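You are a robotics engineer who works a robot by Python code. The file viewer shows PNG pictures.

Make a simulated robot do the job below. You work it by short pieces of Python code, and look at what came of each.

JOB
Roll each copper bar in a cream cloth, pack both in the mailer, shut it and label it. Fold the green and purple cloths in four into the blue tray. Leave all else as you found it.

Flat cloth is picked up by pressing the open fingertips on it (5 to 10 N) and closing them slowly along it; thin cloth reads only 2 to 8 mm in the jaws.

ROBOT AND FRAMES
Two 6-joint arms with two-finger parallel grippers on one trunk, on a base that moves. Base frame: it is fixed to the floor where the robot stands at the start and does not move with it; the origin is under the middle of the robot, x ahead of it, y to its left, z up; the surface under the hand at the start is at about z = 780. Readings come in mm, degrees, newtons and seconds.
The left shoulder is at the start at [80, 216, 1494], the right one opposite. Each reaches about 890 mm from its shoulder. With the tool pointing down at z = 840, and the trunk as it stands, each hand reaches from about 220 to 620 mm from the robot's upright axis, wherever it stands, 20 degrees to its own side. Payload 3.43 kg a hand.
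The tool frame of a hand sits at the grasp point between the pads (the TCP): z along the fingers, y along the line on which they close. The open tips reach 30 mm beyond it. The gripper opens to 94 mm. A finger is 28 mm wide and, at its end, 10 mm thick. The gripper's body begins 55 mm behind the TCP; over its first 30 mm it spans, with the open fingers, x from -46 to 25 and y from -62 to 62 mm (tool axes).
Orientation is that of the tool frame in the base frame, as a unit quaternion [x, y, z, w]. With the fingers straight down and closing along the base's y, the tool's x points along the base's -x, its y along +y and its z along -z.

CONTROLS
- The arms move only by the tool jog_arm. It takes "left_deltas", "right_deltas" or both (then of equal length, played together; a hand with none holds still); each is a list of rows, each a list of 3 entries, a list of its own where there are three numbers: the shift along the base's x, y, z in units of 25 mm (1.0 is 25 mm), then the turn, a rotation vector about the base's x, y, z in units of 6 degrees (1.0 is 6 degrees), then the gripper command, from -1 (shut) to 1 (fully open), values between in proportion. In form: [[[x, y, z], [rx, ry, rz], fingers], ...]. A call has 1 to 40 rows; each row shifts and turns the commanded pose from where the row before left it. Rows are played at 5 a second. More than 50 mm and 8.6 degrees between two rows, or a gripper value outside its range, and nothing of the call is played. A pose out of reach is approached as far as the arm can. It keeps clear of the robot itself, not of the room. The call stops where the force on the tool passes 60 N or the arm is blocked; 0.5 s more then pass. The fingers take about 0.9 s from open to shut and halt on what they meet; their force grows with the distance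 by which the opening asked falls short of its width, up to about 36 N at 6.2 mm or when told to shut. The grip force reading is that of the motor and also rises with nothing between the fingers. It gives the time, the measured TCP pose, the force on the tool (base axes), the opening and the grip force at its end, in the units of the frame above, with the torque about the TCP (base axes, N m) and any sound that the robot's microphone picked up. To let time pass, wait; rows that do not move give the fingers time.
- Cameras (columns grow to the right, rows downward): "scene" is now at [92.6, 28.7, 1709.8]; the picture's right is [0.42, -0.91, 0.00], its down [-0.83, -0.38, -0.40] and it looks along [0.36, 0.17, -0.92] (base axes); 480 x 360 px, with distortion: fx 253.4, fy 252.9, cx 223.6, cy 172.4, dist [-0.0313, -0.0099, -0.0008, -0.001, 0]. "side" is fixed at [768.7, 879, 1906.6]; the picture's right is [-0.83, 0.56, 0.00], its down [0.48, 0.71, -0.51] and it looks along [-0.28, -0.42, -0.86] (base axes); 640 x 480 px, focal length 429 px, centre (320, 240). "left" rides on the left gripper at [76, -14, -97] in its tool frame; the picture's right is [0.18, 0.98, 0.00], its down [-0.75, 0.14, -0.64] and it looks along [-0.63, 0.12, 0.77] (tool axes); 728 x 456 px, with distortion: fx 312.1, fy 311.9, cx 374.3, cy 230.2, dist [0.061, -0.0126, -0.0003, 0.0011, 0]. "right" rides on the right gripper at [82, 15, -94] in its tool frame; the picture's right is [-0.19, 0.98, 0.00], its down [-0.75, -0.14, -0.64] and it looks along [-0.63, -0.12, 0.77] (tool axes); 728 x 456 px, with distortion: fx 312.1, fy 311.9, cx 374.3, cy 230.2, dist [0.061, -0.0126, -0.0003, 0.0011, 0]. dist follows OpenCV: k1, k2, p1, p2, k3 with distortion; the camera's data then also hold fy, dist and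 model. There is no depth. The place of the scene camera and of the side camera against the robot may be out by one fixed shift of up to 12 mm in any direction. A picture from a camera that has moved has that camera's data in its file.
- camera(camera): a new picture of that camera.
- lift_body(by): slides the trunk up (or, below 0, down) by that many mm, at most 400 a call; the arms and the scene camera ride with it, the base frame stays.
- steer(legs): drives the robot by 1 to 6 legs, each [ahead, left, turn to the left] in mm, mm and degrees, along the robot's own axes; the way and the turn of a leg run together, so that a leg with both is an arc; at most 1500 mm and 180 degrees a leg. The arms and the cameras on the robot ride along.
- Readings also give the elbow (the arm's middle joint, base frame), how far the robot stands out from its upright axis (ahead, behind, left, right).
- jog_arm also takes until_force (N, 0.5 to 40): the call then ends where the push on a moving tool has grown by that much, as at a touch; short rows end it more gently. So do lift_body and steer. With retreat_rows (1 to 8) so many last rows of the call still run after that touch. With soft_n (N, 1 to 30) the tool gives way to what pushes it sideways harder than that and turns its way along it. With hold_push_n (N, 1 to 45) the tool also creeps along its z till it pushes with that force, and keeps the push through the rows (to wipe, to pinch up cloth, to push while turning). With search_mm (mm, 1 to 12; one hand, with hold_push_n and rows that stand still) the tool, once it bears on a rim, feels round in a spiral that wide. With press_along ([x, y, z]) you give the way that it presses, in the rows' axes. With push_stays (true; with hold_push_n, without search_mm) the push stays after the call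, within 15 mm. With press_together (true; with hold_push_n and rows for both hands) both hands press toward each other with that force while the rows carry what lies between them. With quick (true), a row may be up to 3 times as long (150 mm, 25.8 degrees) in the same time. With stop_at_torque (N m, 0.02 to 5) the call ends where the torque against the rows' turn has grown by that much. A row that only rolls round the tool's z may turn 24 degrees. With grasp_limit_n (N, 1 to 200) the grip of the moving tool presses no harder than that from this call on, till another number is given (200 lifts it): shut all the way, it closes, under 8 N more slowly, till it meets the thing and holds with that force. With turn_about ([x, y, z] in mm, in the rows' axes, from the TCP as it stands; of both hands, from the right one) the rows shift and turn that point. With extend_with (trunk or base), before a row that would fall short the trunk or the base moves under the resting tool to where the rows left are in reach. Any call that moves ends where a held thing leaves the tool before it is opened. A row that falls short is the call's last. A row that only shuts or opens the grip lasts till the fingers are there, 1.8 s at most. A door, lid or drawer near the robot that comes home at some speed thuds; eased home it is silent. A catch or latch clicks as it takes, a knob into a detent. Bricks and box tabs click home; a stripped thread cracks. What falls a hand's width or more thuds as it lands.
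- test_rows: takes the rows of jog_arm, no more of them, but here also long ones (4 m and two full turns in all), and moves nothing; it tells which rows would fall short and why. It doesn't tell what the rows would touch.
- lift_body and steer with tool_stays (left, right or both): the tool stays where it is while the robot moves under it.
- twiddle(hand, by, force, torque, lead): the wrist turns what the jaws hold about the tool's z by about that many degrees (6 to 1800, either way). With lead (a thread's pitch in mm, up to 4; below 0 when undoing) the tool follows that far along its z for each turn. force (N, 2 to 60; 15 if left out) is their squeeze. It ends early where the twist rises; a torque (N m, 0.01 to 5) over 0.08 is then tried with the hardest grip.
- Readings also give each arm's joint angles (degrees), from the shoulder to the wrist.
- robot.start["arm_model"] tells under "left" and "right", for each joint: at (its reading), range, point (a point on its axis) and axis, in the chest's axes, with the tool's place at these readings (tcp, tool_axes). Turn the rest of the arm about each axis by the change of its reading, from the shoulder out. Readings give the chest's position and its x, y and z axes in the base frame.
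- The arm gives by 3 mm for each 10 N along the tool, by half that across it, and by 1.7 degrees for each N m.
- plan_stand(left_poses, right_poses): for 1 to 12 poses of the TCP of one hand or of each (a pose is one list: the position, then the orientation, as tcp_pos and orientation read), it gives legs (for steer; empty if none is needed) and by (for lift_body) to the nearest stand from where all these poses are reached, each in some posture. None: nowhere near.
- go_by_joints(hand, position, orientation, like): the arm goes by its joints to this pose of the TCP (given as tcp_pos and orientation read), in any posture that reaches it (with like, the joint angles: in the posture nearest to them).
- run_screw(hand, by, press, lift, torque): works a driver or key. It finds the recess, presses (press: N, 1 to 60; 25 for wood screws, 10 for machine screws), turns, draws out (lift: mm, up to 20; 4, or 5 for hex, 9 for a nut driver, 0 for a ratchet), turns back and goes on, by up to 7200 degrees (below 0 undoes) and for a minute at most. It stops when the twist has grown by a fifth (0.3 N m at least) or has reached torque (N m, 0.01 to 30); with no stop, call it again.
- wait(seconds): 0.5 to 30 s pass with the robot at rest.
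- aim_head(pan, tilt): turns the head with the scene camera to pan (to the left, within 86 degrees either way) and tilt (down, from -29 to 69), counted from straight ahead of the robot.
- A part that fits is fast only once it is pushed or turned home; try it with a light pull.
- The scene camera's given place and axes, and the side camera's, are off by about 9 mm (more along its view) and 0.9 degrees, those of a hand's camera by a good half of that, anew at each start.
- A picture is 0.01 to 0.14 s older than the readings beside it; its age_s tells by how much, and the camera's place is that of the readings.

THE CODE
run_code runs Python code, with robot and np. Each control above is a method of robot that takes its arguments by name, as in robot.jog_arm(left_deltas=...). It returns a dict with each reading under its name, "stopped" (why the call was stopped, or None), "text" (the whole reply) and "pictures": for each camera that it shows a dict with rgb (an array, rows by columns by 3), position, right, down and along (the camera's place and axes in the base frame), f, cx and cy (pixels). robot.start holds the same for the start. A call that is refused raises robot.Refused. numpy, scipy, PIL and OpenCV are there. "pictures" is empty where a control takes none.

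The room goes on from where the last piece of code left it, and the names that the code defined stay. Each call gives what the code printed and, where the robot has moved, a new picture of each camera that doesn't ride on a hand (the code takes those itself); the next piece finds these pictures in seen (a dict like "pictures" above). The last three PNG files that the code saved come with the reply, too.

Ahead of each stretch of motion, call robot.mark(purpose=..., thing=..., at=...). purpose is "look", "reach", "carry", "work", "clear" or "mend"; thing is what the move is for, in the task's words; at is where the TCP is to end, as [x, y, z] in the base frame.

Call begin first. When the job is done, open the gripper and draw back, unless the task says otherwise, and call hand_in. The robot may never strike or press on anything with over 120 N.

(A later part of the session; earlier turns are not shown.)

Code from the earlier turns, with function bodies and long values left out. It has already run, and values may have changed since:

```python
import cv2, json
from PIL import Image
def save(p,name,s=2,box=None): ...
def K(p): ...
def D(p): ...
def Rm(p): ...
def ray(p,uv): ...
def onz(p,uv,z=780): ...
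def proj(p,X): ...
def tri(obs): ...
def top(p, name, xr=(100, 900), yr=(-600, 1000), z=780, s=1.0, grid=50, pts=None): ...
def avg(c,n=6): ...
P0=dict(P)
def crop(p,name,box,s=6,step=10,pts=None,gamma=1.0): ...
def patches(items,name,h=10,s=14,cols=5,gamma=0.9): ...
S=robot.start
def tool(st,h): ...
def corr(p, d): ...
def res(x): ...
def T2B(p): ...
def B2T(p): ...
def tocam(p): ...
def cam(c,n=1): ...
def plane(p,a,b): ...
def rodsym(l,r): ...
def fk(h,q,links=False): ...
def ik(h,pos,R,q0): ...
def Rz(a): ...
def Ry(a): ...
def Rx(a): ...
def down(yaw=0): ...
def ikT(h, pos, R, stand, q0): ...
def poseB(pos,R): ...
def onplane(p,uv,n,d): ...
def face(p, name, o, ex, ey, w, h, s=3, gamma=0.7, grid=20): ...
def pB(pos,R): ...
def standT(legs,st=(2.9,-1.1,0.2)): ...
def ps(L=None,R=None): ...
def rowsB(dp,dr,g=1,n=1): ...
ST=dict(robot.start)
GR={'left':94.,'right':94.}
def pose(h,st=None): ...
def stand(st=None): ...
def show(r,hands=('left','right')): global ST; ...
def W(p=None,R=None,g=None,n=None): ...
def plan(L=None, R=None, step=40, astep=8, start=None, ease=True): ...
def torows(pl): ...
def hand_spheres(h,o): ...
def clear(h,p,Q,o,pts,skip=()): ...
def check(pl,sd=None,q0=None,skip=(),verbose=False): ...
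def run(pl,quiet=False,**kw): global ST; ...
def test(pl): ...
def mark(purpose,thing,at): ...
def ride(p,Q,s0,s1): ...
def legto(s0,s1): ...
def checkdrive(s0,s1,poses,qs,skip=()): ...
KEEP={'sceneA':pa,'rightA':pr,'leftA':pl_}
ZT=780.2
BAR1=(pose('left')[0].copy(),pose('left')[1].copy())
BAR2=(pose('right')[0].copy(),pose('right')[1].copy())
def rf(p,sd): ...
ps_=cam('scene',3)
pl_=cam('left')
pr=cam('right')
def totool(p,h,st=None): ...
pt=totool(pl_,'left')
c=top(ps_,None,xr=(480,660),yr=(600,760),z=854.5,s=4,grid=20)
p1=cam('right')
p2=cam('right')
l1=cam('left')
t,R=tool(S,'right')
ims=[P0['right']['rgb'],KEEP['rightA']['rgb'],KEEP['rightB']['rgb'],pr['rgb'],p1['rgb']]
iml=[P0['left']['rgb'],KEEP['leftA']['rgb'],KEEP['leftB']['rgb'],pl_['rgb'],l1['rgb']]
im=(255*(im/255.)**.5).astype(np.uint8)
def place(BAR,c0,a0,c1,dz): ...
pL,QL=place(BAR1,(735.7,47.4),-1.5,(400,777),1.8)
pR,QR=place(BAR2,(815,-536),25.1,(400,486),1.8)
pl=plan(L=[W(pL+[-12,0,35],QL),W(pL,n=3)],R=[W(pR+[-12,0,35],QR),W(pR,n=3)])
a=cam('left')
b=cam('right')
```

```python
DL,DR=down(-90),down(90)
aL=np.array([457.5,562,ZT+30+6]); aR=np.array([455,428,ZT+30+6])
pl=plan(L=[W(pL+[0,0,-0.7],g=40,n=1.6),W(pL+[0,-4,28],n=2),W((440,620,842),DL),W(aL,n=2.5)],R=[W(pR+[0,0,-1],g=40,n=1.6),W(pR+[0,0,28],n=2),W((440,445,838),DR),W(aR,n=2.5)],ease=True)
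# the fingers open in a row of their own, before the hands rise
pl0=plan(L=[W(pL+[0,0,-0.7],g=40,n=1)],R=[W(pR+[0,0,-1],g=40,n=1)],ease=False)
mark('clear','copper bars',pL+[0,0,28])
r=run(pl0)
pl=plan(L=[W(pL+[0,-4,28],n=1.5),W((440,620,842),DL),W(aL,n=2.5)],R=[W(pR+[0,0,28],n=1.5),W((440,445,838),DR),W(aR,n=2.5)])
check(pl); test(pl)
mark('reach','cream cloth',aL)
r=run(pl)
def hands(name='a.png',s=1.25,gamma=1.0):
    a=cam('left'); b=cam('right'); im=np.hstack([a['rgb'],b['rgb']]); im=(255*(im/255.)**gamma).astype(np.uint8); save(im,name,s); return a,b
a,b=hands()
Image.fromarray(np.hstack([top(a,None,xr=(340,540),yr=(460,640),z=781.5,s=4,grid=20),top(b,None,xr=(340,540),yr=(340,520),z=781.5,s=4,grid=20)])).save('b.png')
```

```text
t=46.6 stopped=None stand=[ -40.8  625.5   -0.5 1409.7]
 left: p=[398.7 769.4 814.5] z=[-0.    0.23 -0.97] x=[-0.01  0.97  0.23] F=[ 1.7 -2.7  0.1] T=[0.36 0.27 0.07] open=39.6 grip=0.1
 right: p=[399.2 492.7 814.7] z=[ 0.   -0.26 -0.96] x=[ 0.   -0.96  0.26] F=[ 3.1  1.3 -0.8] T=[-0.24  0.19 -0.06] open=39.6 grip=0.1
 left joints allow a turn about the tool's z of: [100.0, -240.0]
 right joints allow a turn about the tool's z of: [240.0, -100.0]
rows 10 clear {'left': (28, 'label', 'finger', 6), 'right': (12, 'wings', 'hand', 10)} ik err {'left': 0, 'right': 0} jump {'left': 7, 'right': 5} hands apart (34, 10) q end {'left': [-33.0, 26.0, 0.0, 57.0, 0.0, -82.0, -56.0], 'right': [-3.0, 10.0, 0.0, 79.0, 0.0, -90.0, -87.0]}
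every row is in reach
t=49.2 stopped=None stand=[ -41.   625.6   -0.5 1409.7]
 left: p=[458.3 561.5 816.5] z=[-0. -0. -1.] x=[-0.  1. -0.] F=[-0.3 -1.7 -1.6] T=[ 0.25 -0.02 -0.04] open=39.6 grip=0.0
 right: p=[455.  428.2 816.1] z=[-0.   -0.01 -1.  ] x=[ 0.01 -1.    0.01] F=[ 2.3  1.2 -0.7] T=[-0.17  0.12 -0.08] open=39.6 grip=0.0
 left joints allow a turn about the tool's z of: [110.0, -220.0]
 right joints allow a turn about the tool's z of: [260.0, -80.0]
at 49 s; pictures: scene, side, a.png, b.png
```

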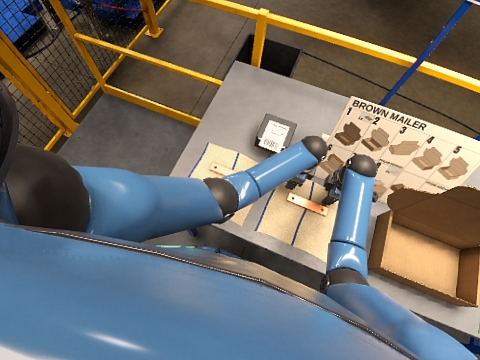

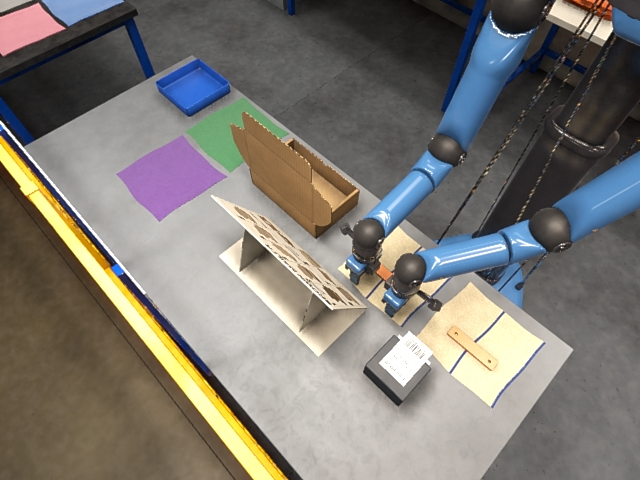

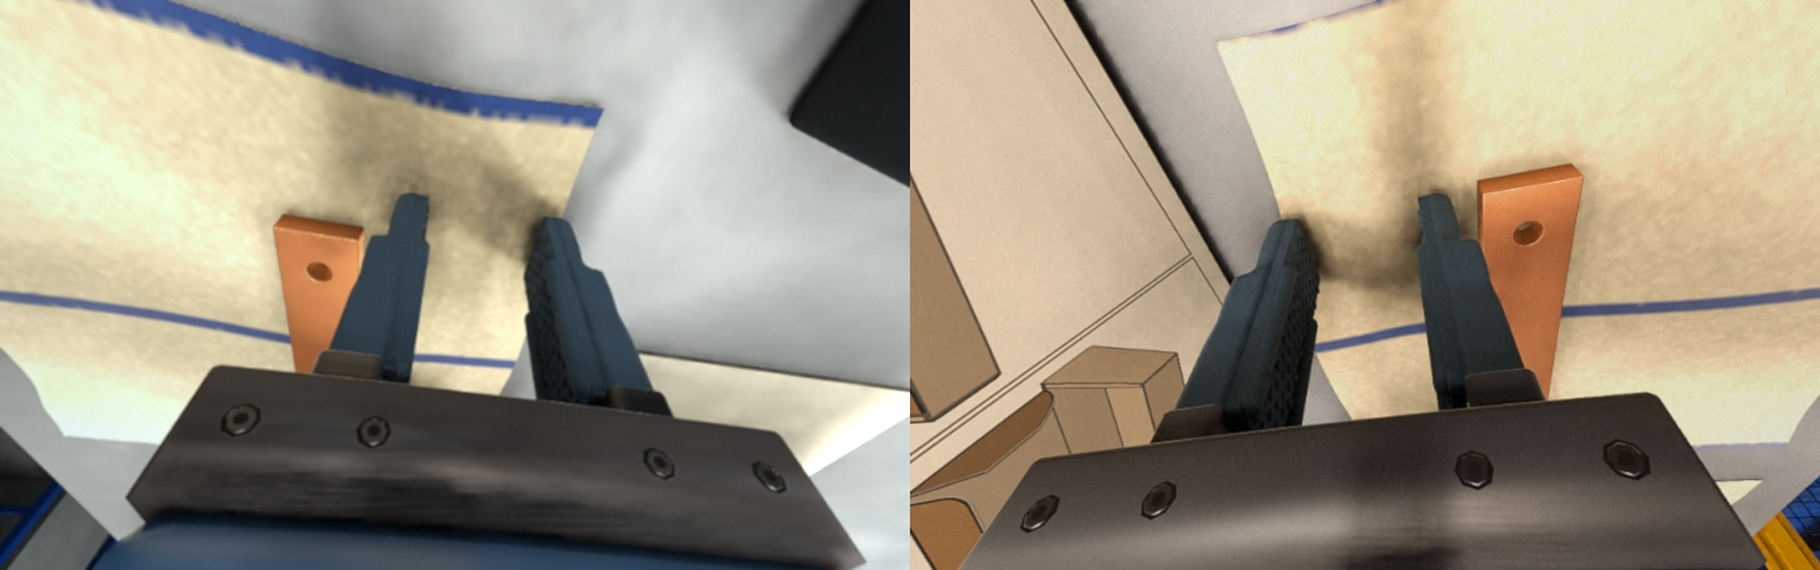

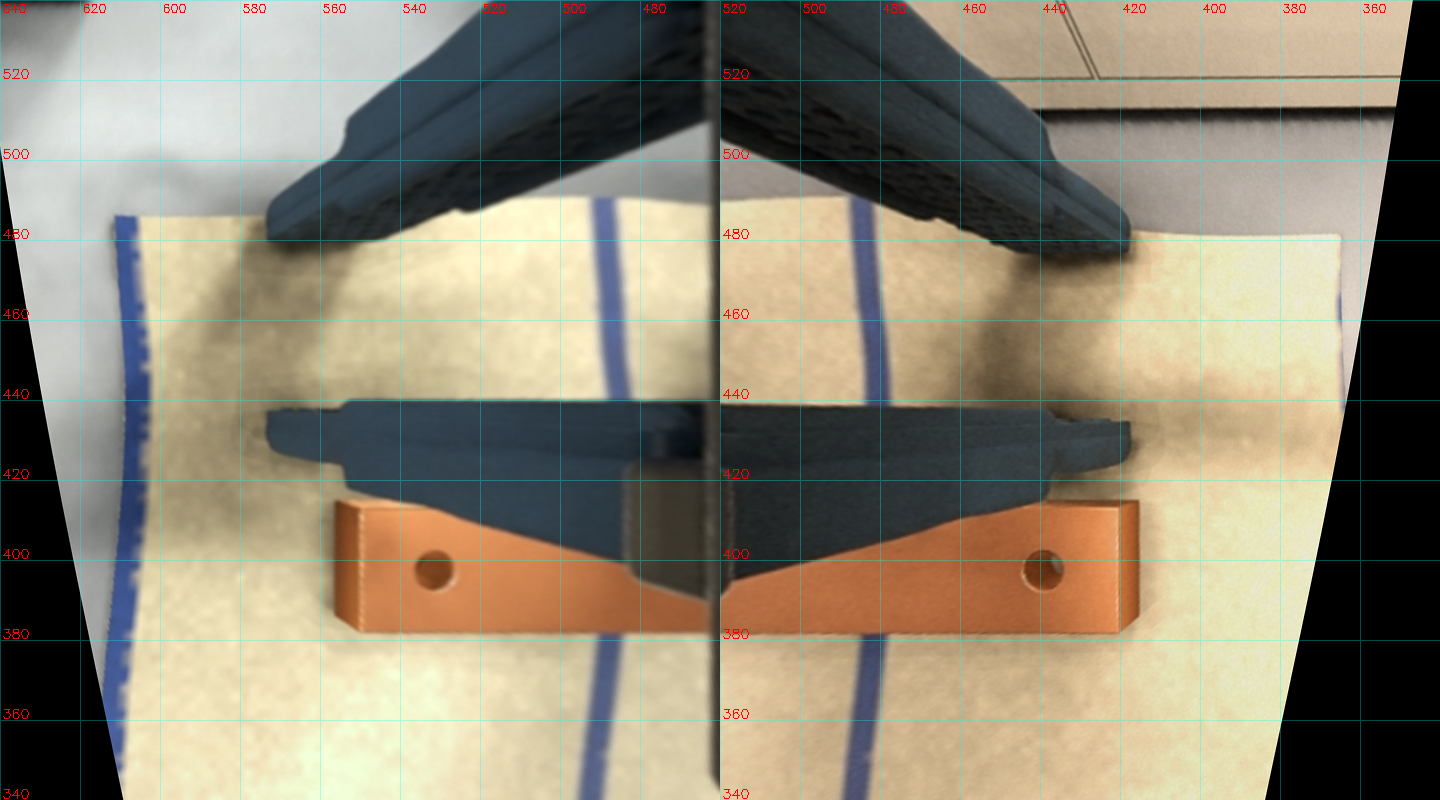

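```python
def rows_pinch(shift,o0,down_=4.0,wait=4,n=6):
    rows=[[(T2B([0,0,-down_])/25).tolist(),[0,0,0],o0/47-1]]+[[[0,0,0],[0,0,0],o0/47-1]]*wait
    for i in range(n):
        rows.append([(T2B(np.array(shift)/n)/25).tolist(),[0,0,0],(o0*(1-(i+1)/n))/47-1])
    return rows+[[[0,0,0],[0,0,0],-1.0]]*2
mark('work','cream cloth',aL+[-18,0,-5])
rw=rows_pinch((-18,0,0),40)
r=show(robot.jog_arm(left_deltas=rw,right_deltas=rw,hold_push_n=7)); GR.update(left=0,right=0)
a,b=hands(gamma=1.3)
```

```text
t=52.0 stopped=None stand=[ -42.1  626.    -0.5 1409.7]
 left: p=[441.8 560.2 811.3] z=[ 0.01 -0.   -1.  ] x=[-0.  1. -0.] F=[ 3.4 -0.9  5.4] T=[ 0.21  0.23 -0.03] open=7.0 grip=12.2
 right: p=[438.5 428.3 811.6] z=[ 0.01 -0.   -1.  ] x=[ 0.01 -1.    0.  ] F=[3.  1.9 7.3] T=[-0.01  0.08  0.12] open=2.0 grip=13.0
 left_mean force: [2.89, -0.51, 5.94]
 right_mean force: [3.59, 1.34, 6.36]
 left joints allow a turn about the tool's z of: [110.0, -220.0]
 right joints allow a turn about the tool's z of: [260.0, -80.0]
at 52 s; pictures: scene, side, a.png
```

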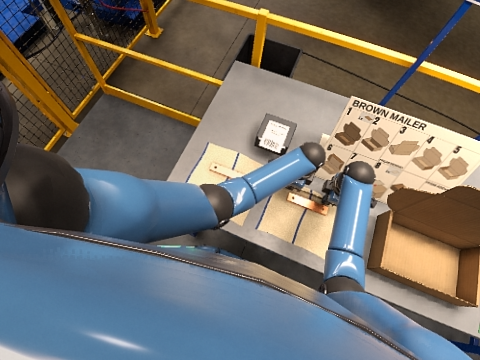

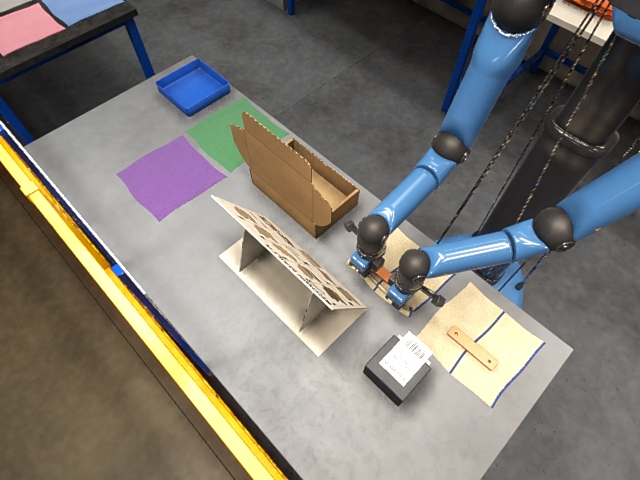

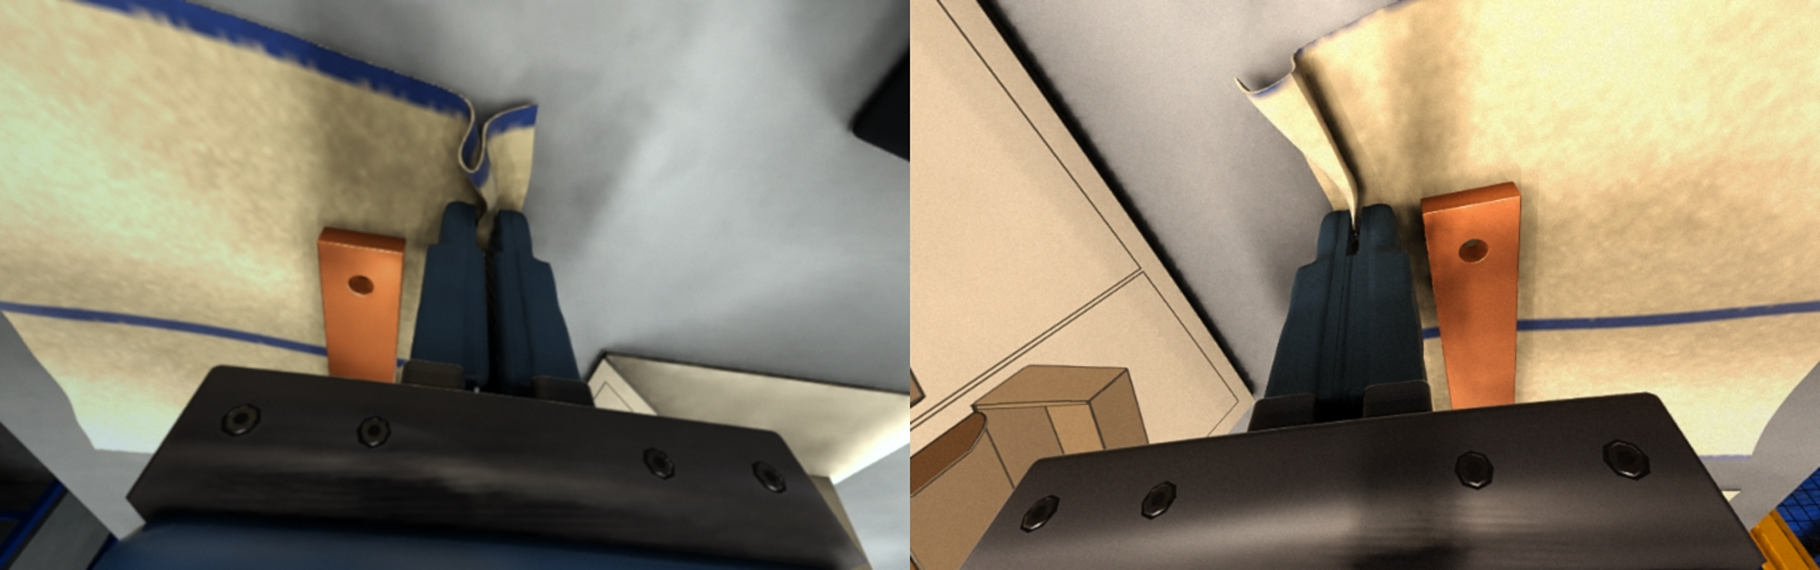

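```python
def tipW(u,v,z,Q,**k): return W(np.array([u,v,z])-30*Q[:,2],Q,**k)
def both(seq,vL,vR,uoff=(0,0)):
    # seq: (u,z,lean,extra); lean>0 puts the wrist toward the robot
    L=[tipW(u+uoff[0],vL,z,Ry(-a)@DL,**k) for u,z,a,k in seq]; R=[tipW(u+uoff[1],vR,z,Ry(-a)@DR,**k) for u,z,a,k in seq]
    return dict(L=L,R=R)
print((Ry(-40)@DL)[:,2])
pl=plan(**both([(434,795,6,dict(n=1.5)),(420,804,22,{}),(403,801,40,{})],560.5,428.3,(1,-1)))
check(pl); test(pl)
mark('work','cream cloth',pl['left'][0][-1])
r=run(pl)
a,b=hands(gamma=1.3)
```

```text
[ 0.64  0.   -0.77]
rows 8 clear {'left': (51, 'table', 'hand', 8), 'right': (21, 'wings', 'hand', 0)} ik err {'left': 0, 'right': 0} jump {'left': 7, 'right': 10} hands apart (32, 1) q end {'left': [-52.0, 0.0, 0.0, 84.0, -35.0, -63.0, -27.0], 'right': [-5.0, -21.0, 0.0, 104.0, -5.0, -43.0, -83.0]}
every row is in reach
t=54.0 stopped=None stand=[ -41.7  625.7   -0.5 1409.8]
 left: p=[382.9 560.8 822.4] z=[ 0.64 -0.   -0.76] x=[ 0.01  1.   -0.  ] F=[-0.3 -3.3  4.6] T=[ 0.49 -0.31  0.3 ] open=7.0 grip=12.7
 right: p=[381.  427.7 821.6] z=[ 0.64  0.   -0.77] x=[ 0. -1. -0.] F=[ 6.3 -0.8  1.8] T=[0.09 0.29 0.05] open=2.0 grip=12.7
 left joints allow a turn about the tool's z of: [140.0, -200.0]
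 right joints allow a turn about the tool's z of: [250.0, -90.0]
at 54 s; pictures: scene, side, a.png
```

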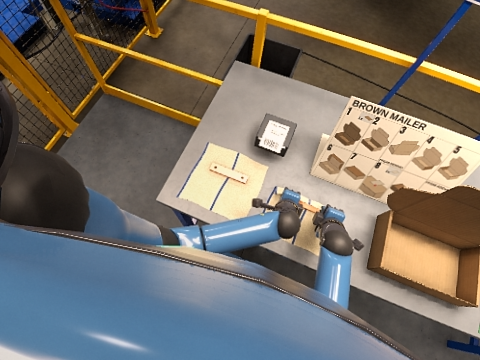

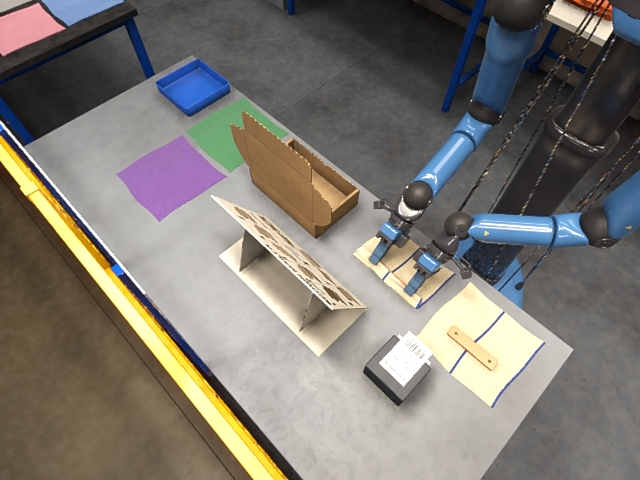

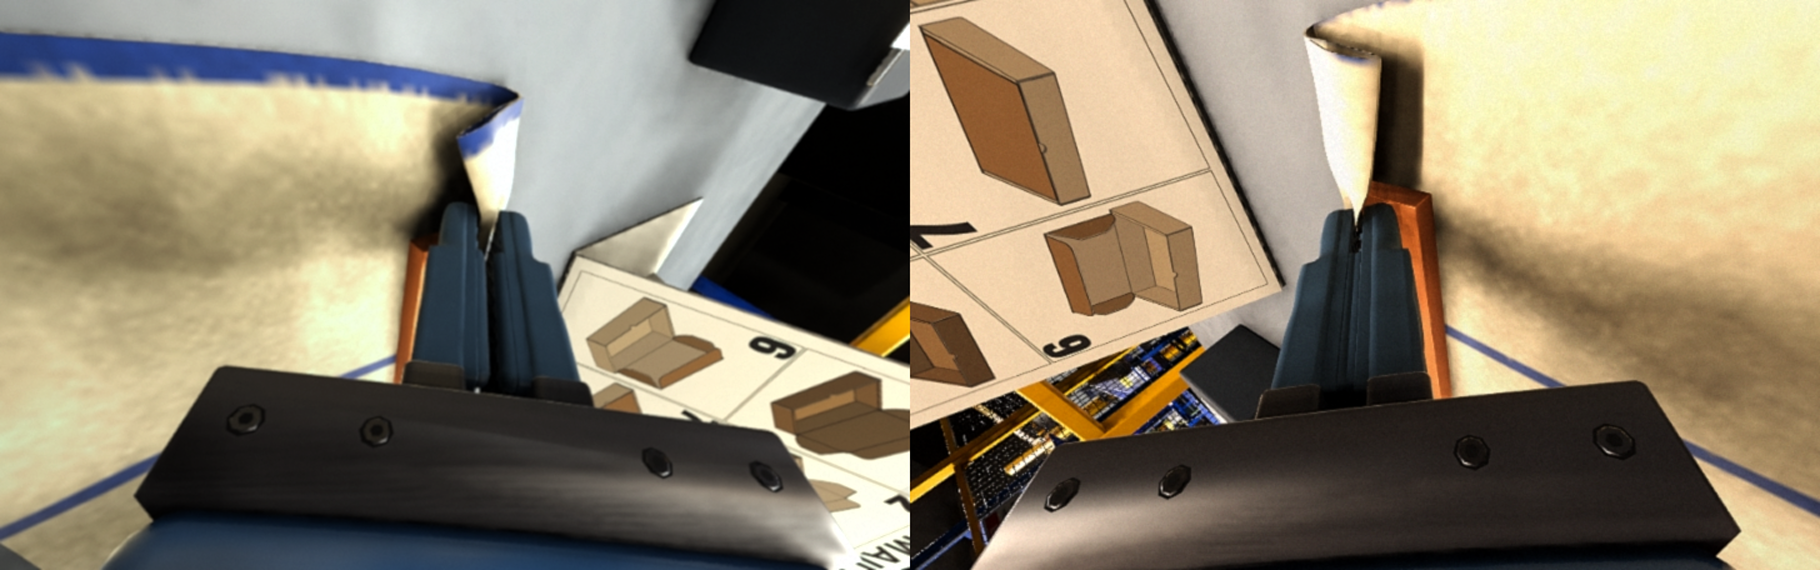

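```python
def prof(p,v,u0,u1,name=None,s=5,zt=850,gamma=1.2):
    im=face(p,None,(u0,v,zt),(1,0,0),(0,0,-1),u1-u0,zt-765,s=s,gamma=gamma,grid=0)
    for u in range(int(np.ceil(u0/20)*20),u1,20): cv2.line(im,(int((u-u0)*s),0),(int((u-u0)*s),10),(255,0,0),1); cv2.putText(im,str(u),(int((u-u0)*s)+2,20),0,.45,(255,0,0),1)
    for z in range(780,zt,10): cv2.line(im,(0,int((zt-z)*s)),(10,int((zt-z)*s)),(255,0,0),1); cv2.putText(im,str(z),(12,int((zt-z)*s)+4),0,.45,(255,0,0),1)
    if name: Image.fromarray(im).save(name)
    return im
Image.fromarray(np.hstack([prof(a,610,340,480,s=6),prof(b,364,340,480,s=6)])).save('a.png')
s_=cam('side',3); crop(s_,'b.png',(335,215,470,330),s=8,gamma=1.3)
Image.fromarray(np.hstack([crop(a,None,(300,20,480,240),s=4,step=0,gamma=1.3),crop(b,None,(280,0,460,220),s=4,step=0,gamma=1.3)])).save('c.png')
```

```text
at 55 s; pictures: a.png, b.png, c.png
```

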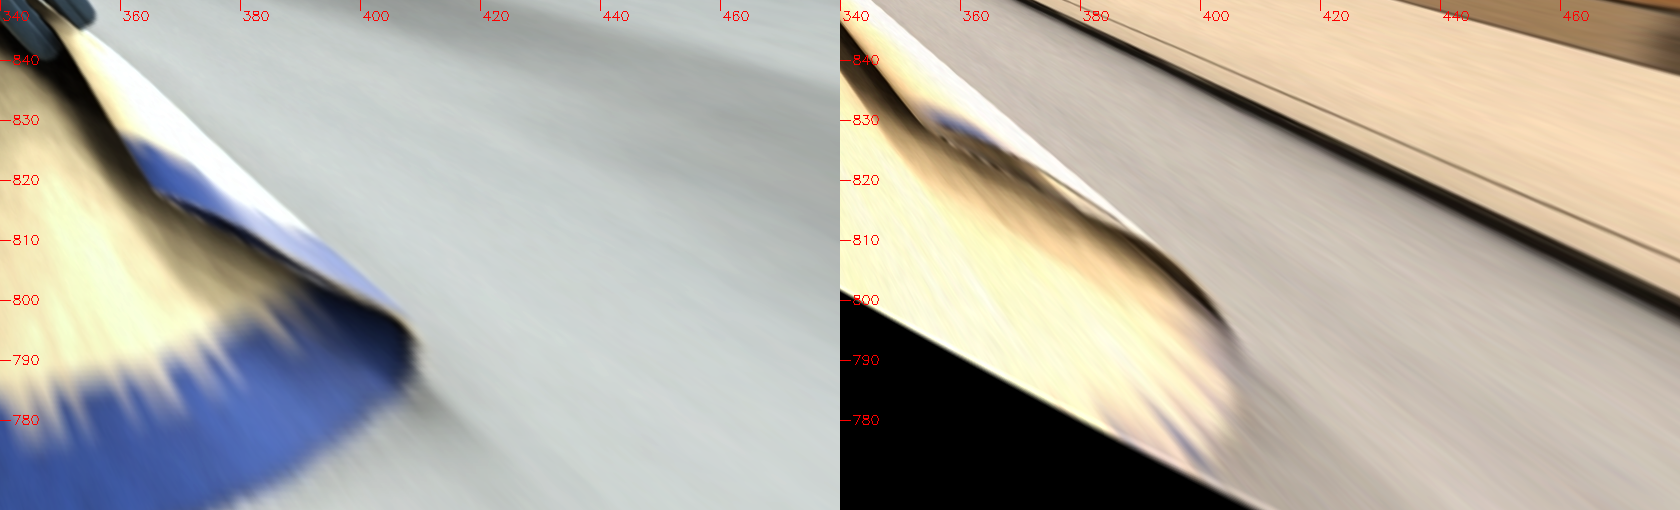

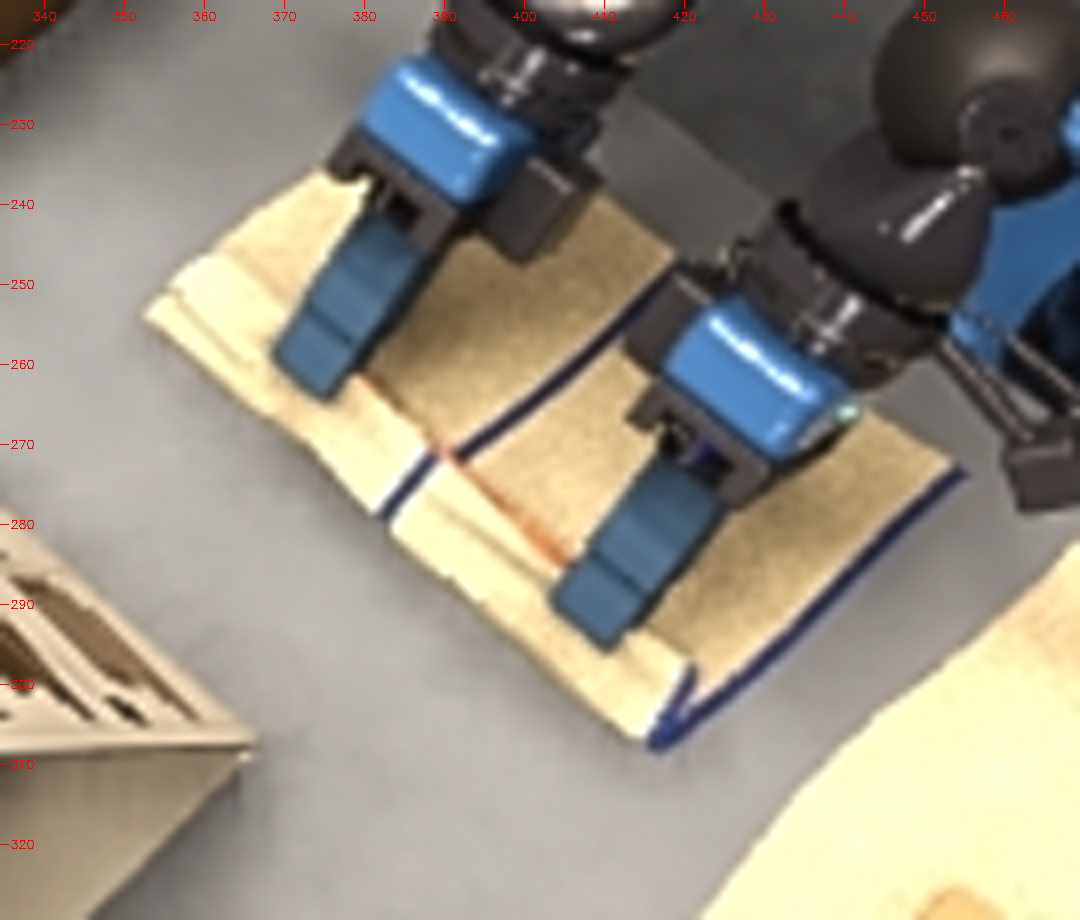

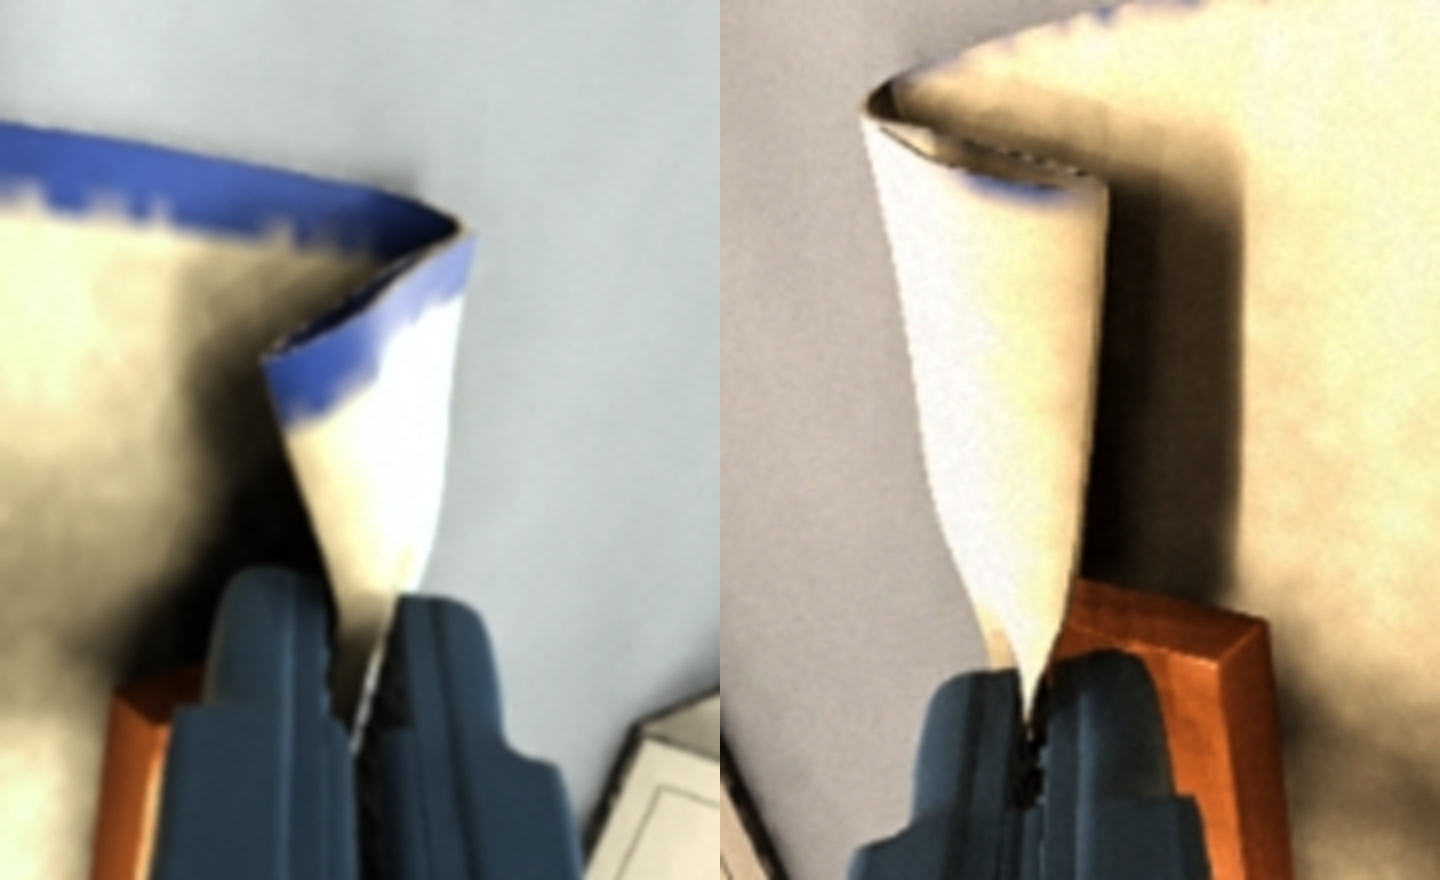

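```python
pl=plan(**both([(401,800,50,dict(n=1.5)),(406,805.5,50,dict(g=18,n=1.5))],560.5,428.3,(1,-1)),ease=False)
check(pl)
r=run(pl,quiet=True)
pl=plan(**both([(372,812,48,dict(n=2)),(310,820,20,dict(g=28)),(270,790,0,dict(n=2.5))],560.5,422,(1,-1)))
check(pl); test(pl)
mark('reach','cream cloth',pl['left'][0][-1])
r=run(pl)
a,b=hands(gamma=1.3)
s_=cam('side',3); crop(s_,'b.png',(335,215,470,330),s=8,gamma=1.3)
Image.fromarray(np.hstack([top(a,None,xr=(220,460),yr=(470,640),z=781.5,s=4,grid=20),top(b,None,xr=(220,460),yr=(340,510),z=781.5,s=4,grid=20)])).save('c.png')
```

```text
rows 3 clear {'left': (33, 'table', 'hand', 2), 'right': (33, 'table', 'hand', 2)} ik err {'left': 0, 'right': 0} jump {'left': 9, 'right': 11} hands apart (32, 2) q end {'left': [-56.0, -1.0, 0.0, 81.0, -49.0, -58.0, -15.0], 'right': [-6.0, -24.0, 0.0, 101.0, -10.0, -28.0, -78.0]}
rows 11 clear {'left': (37, 'table', 'hand', 0), 'right': (38, 'table', 'hand', 0)} ik err {'left': 0, 'right': 0} jump {'left': 8, 'right': 10} hands apart (34, 0) q end {'left': [-50.0, 1.0, 0.0, 91.0, 0.0, -92.0, -40.0], 'right': [-4.0, -19.0, 0.0, 110.0, 0.0, -91.0, -87.0]}
every row is in reach
t=59.4 stopped=None stand=[ -41.   625.4   -0.5 1409.7]
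 left: p=[272.4 560.7 816.6] z=[-0.01  0.   -1.  ] x=[0. 1. 0.] F=[ 1.1 -1.3  0. ] T=[0.17 0.19 0.03] open=27.9 grip=0.0
 right: p=[269.9 421.7 818.1] z=[-0. -0. -1.] x=[-0. -1.  0.] F=[3.9 2.5 0.3] T=[-0.52  0.53  0.08] open=28.0 grip=0.1
 left joints allow a turn about the tool's z of: [130.0, -210.0]
 right joints allow a turn about the tool's z of: [250.0, -80.0]
at 59 s; pictures: scene, side, a.png, b.png, c.png
```

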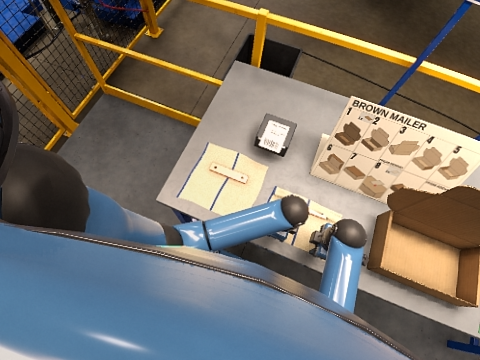

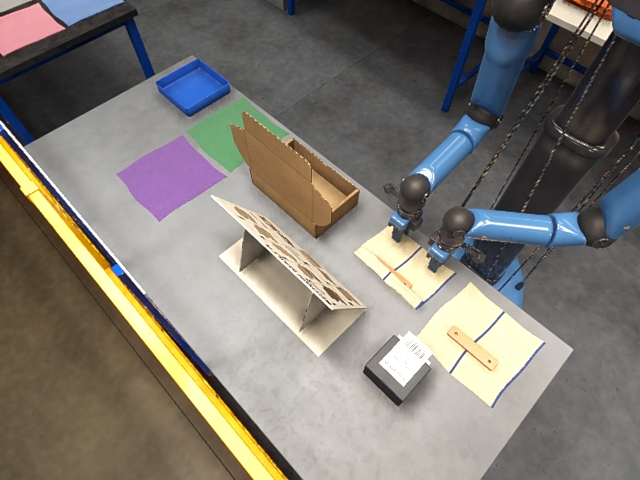

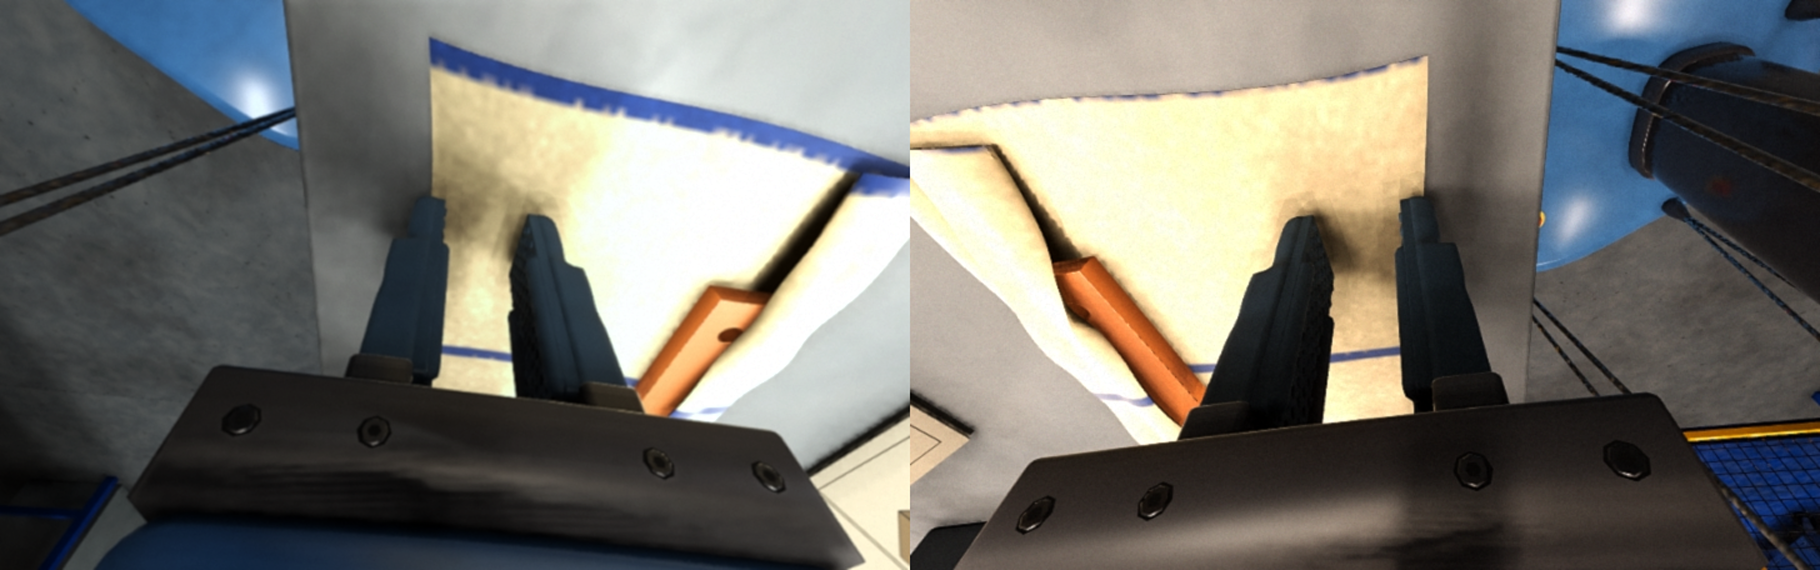

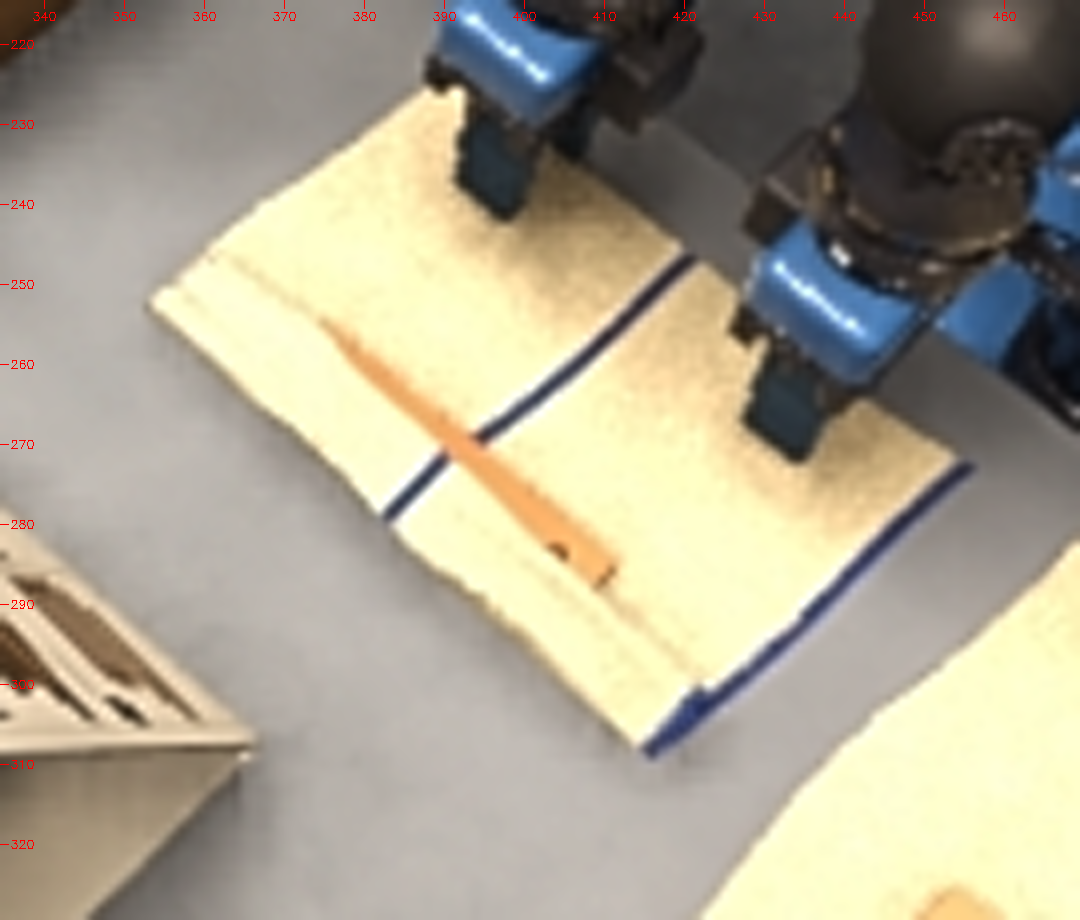

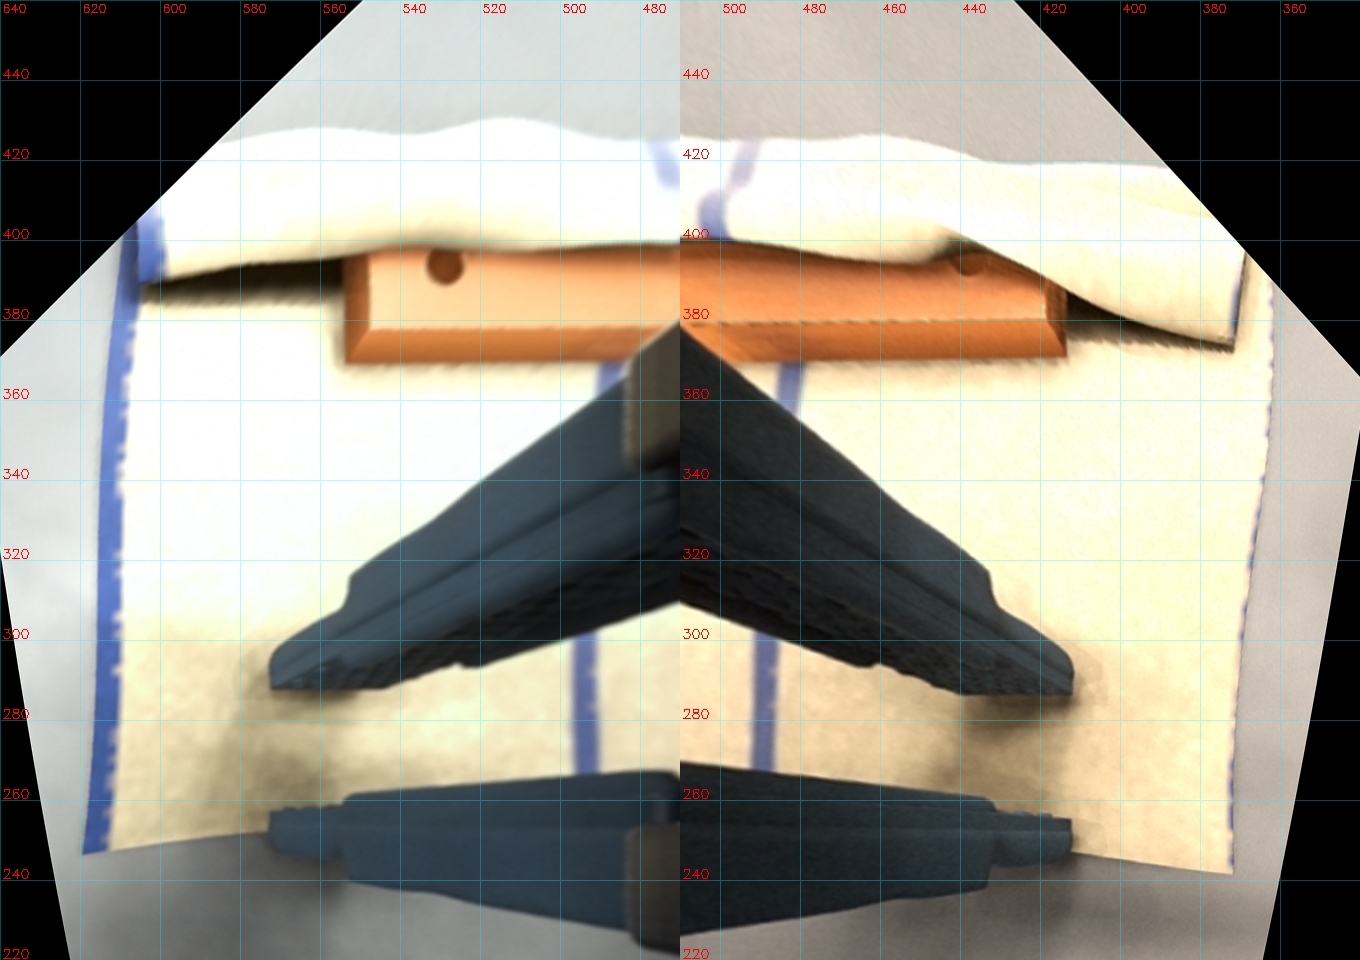

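```python
a=cam('left',3); b=cam('right',3); sc=cam('scene',3)
Image.fromarray(np.hstack([crop(b,None,(0,80,260,370),s=3.4,step=0,gamma=2.5),crop(a,None,(468,80,728,370),s=3.4,step=0,gamma=2.5)])).save('a.png')
g=lambda im,ga=2.5:(255*(im/255.)**ga).astype(np.uint8)
Image.fromarray(g(np.vstack([top(p,None,xr=(350,440),yr=(350,630),z=793,s=5,grid=10) for p in (a,b,s_)]))).save('b.png')
```

```text
at 59 s; pictures: a.png, b.png
```

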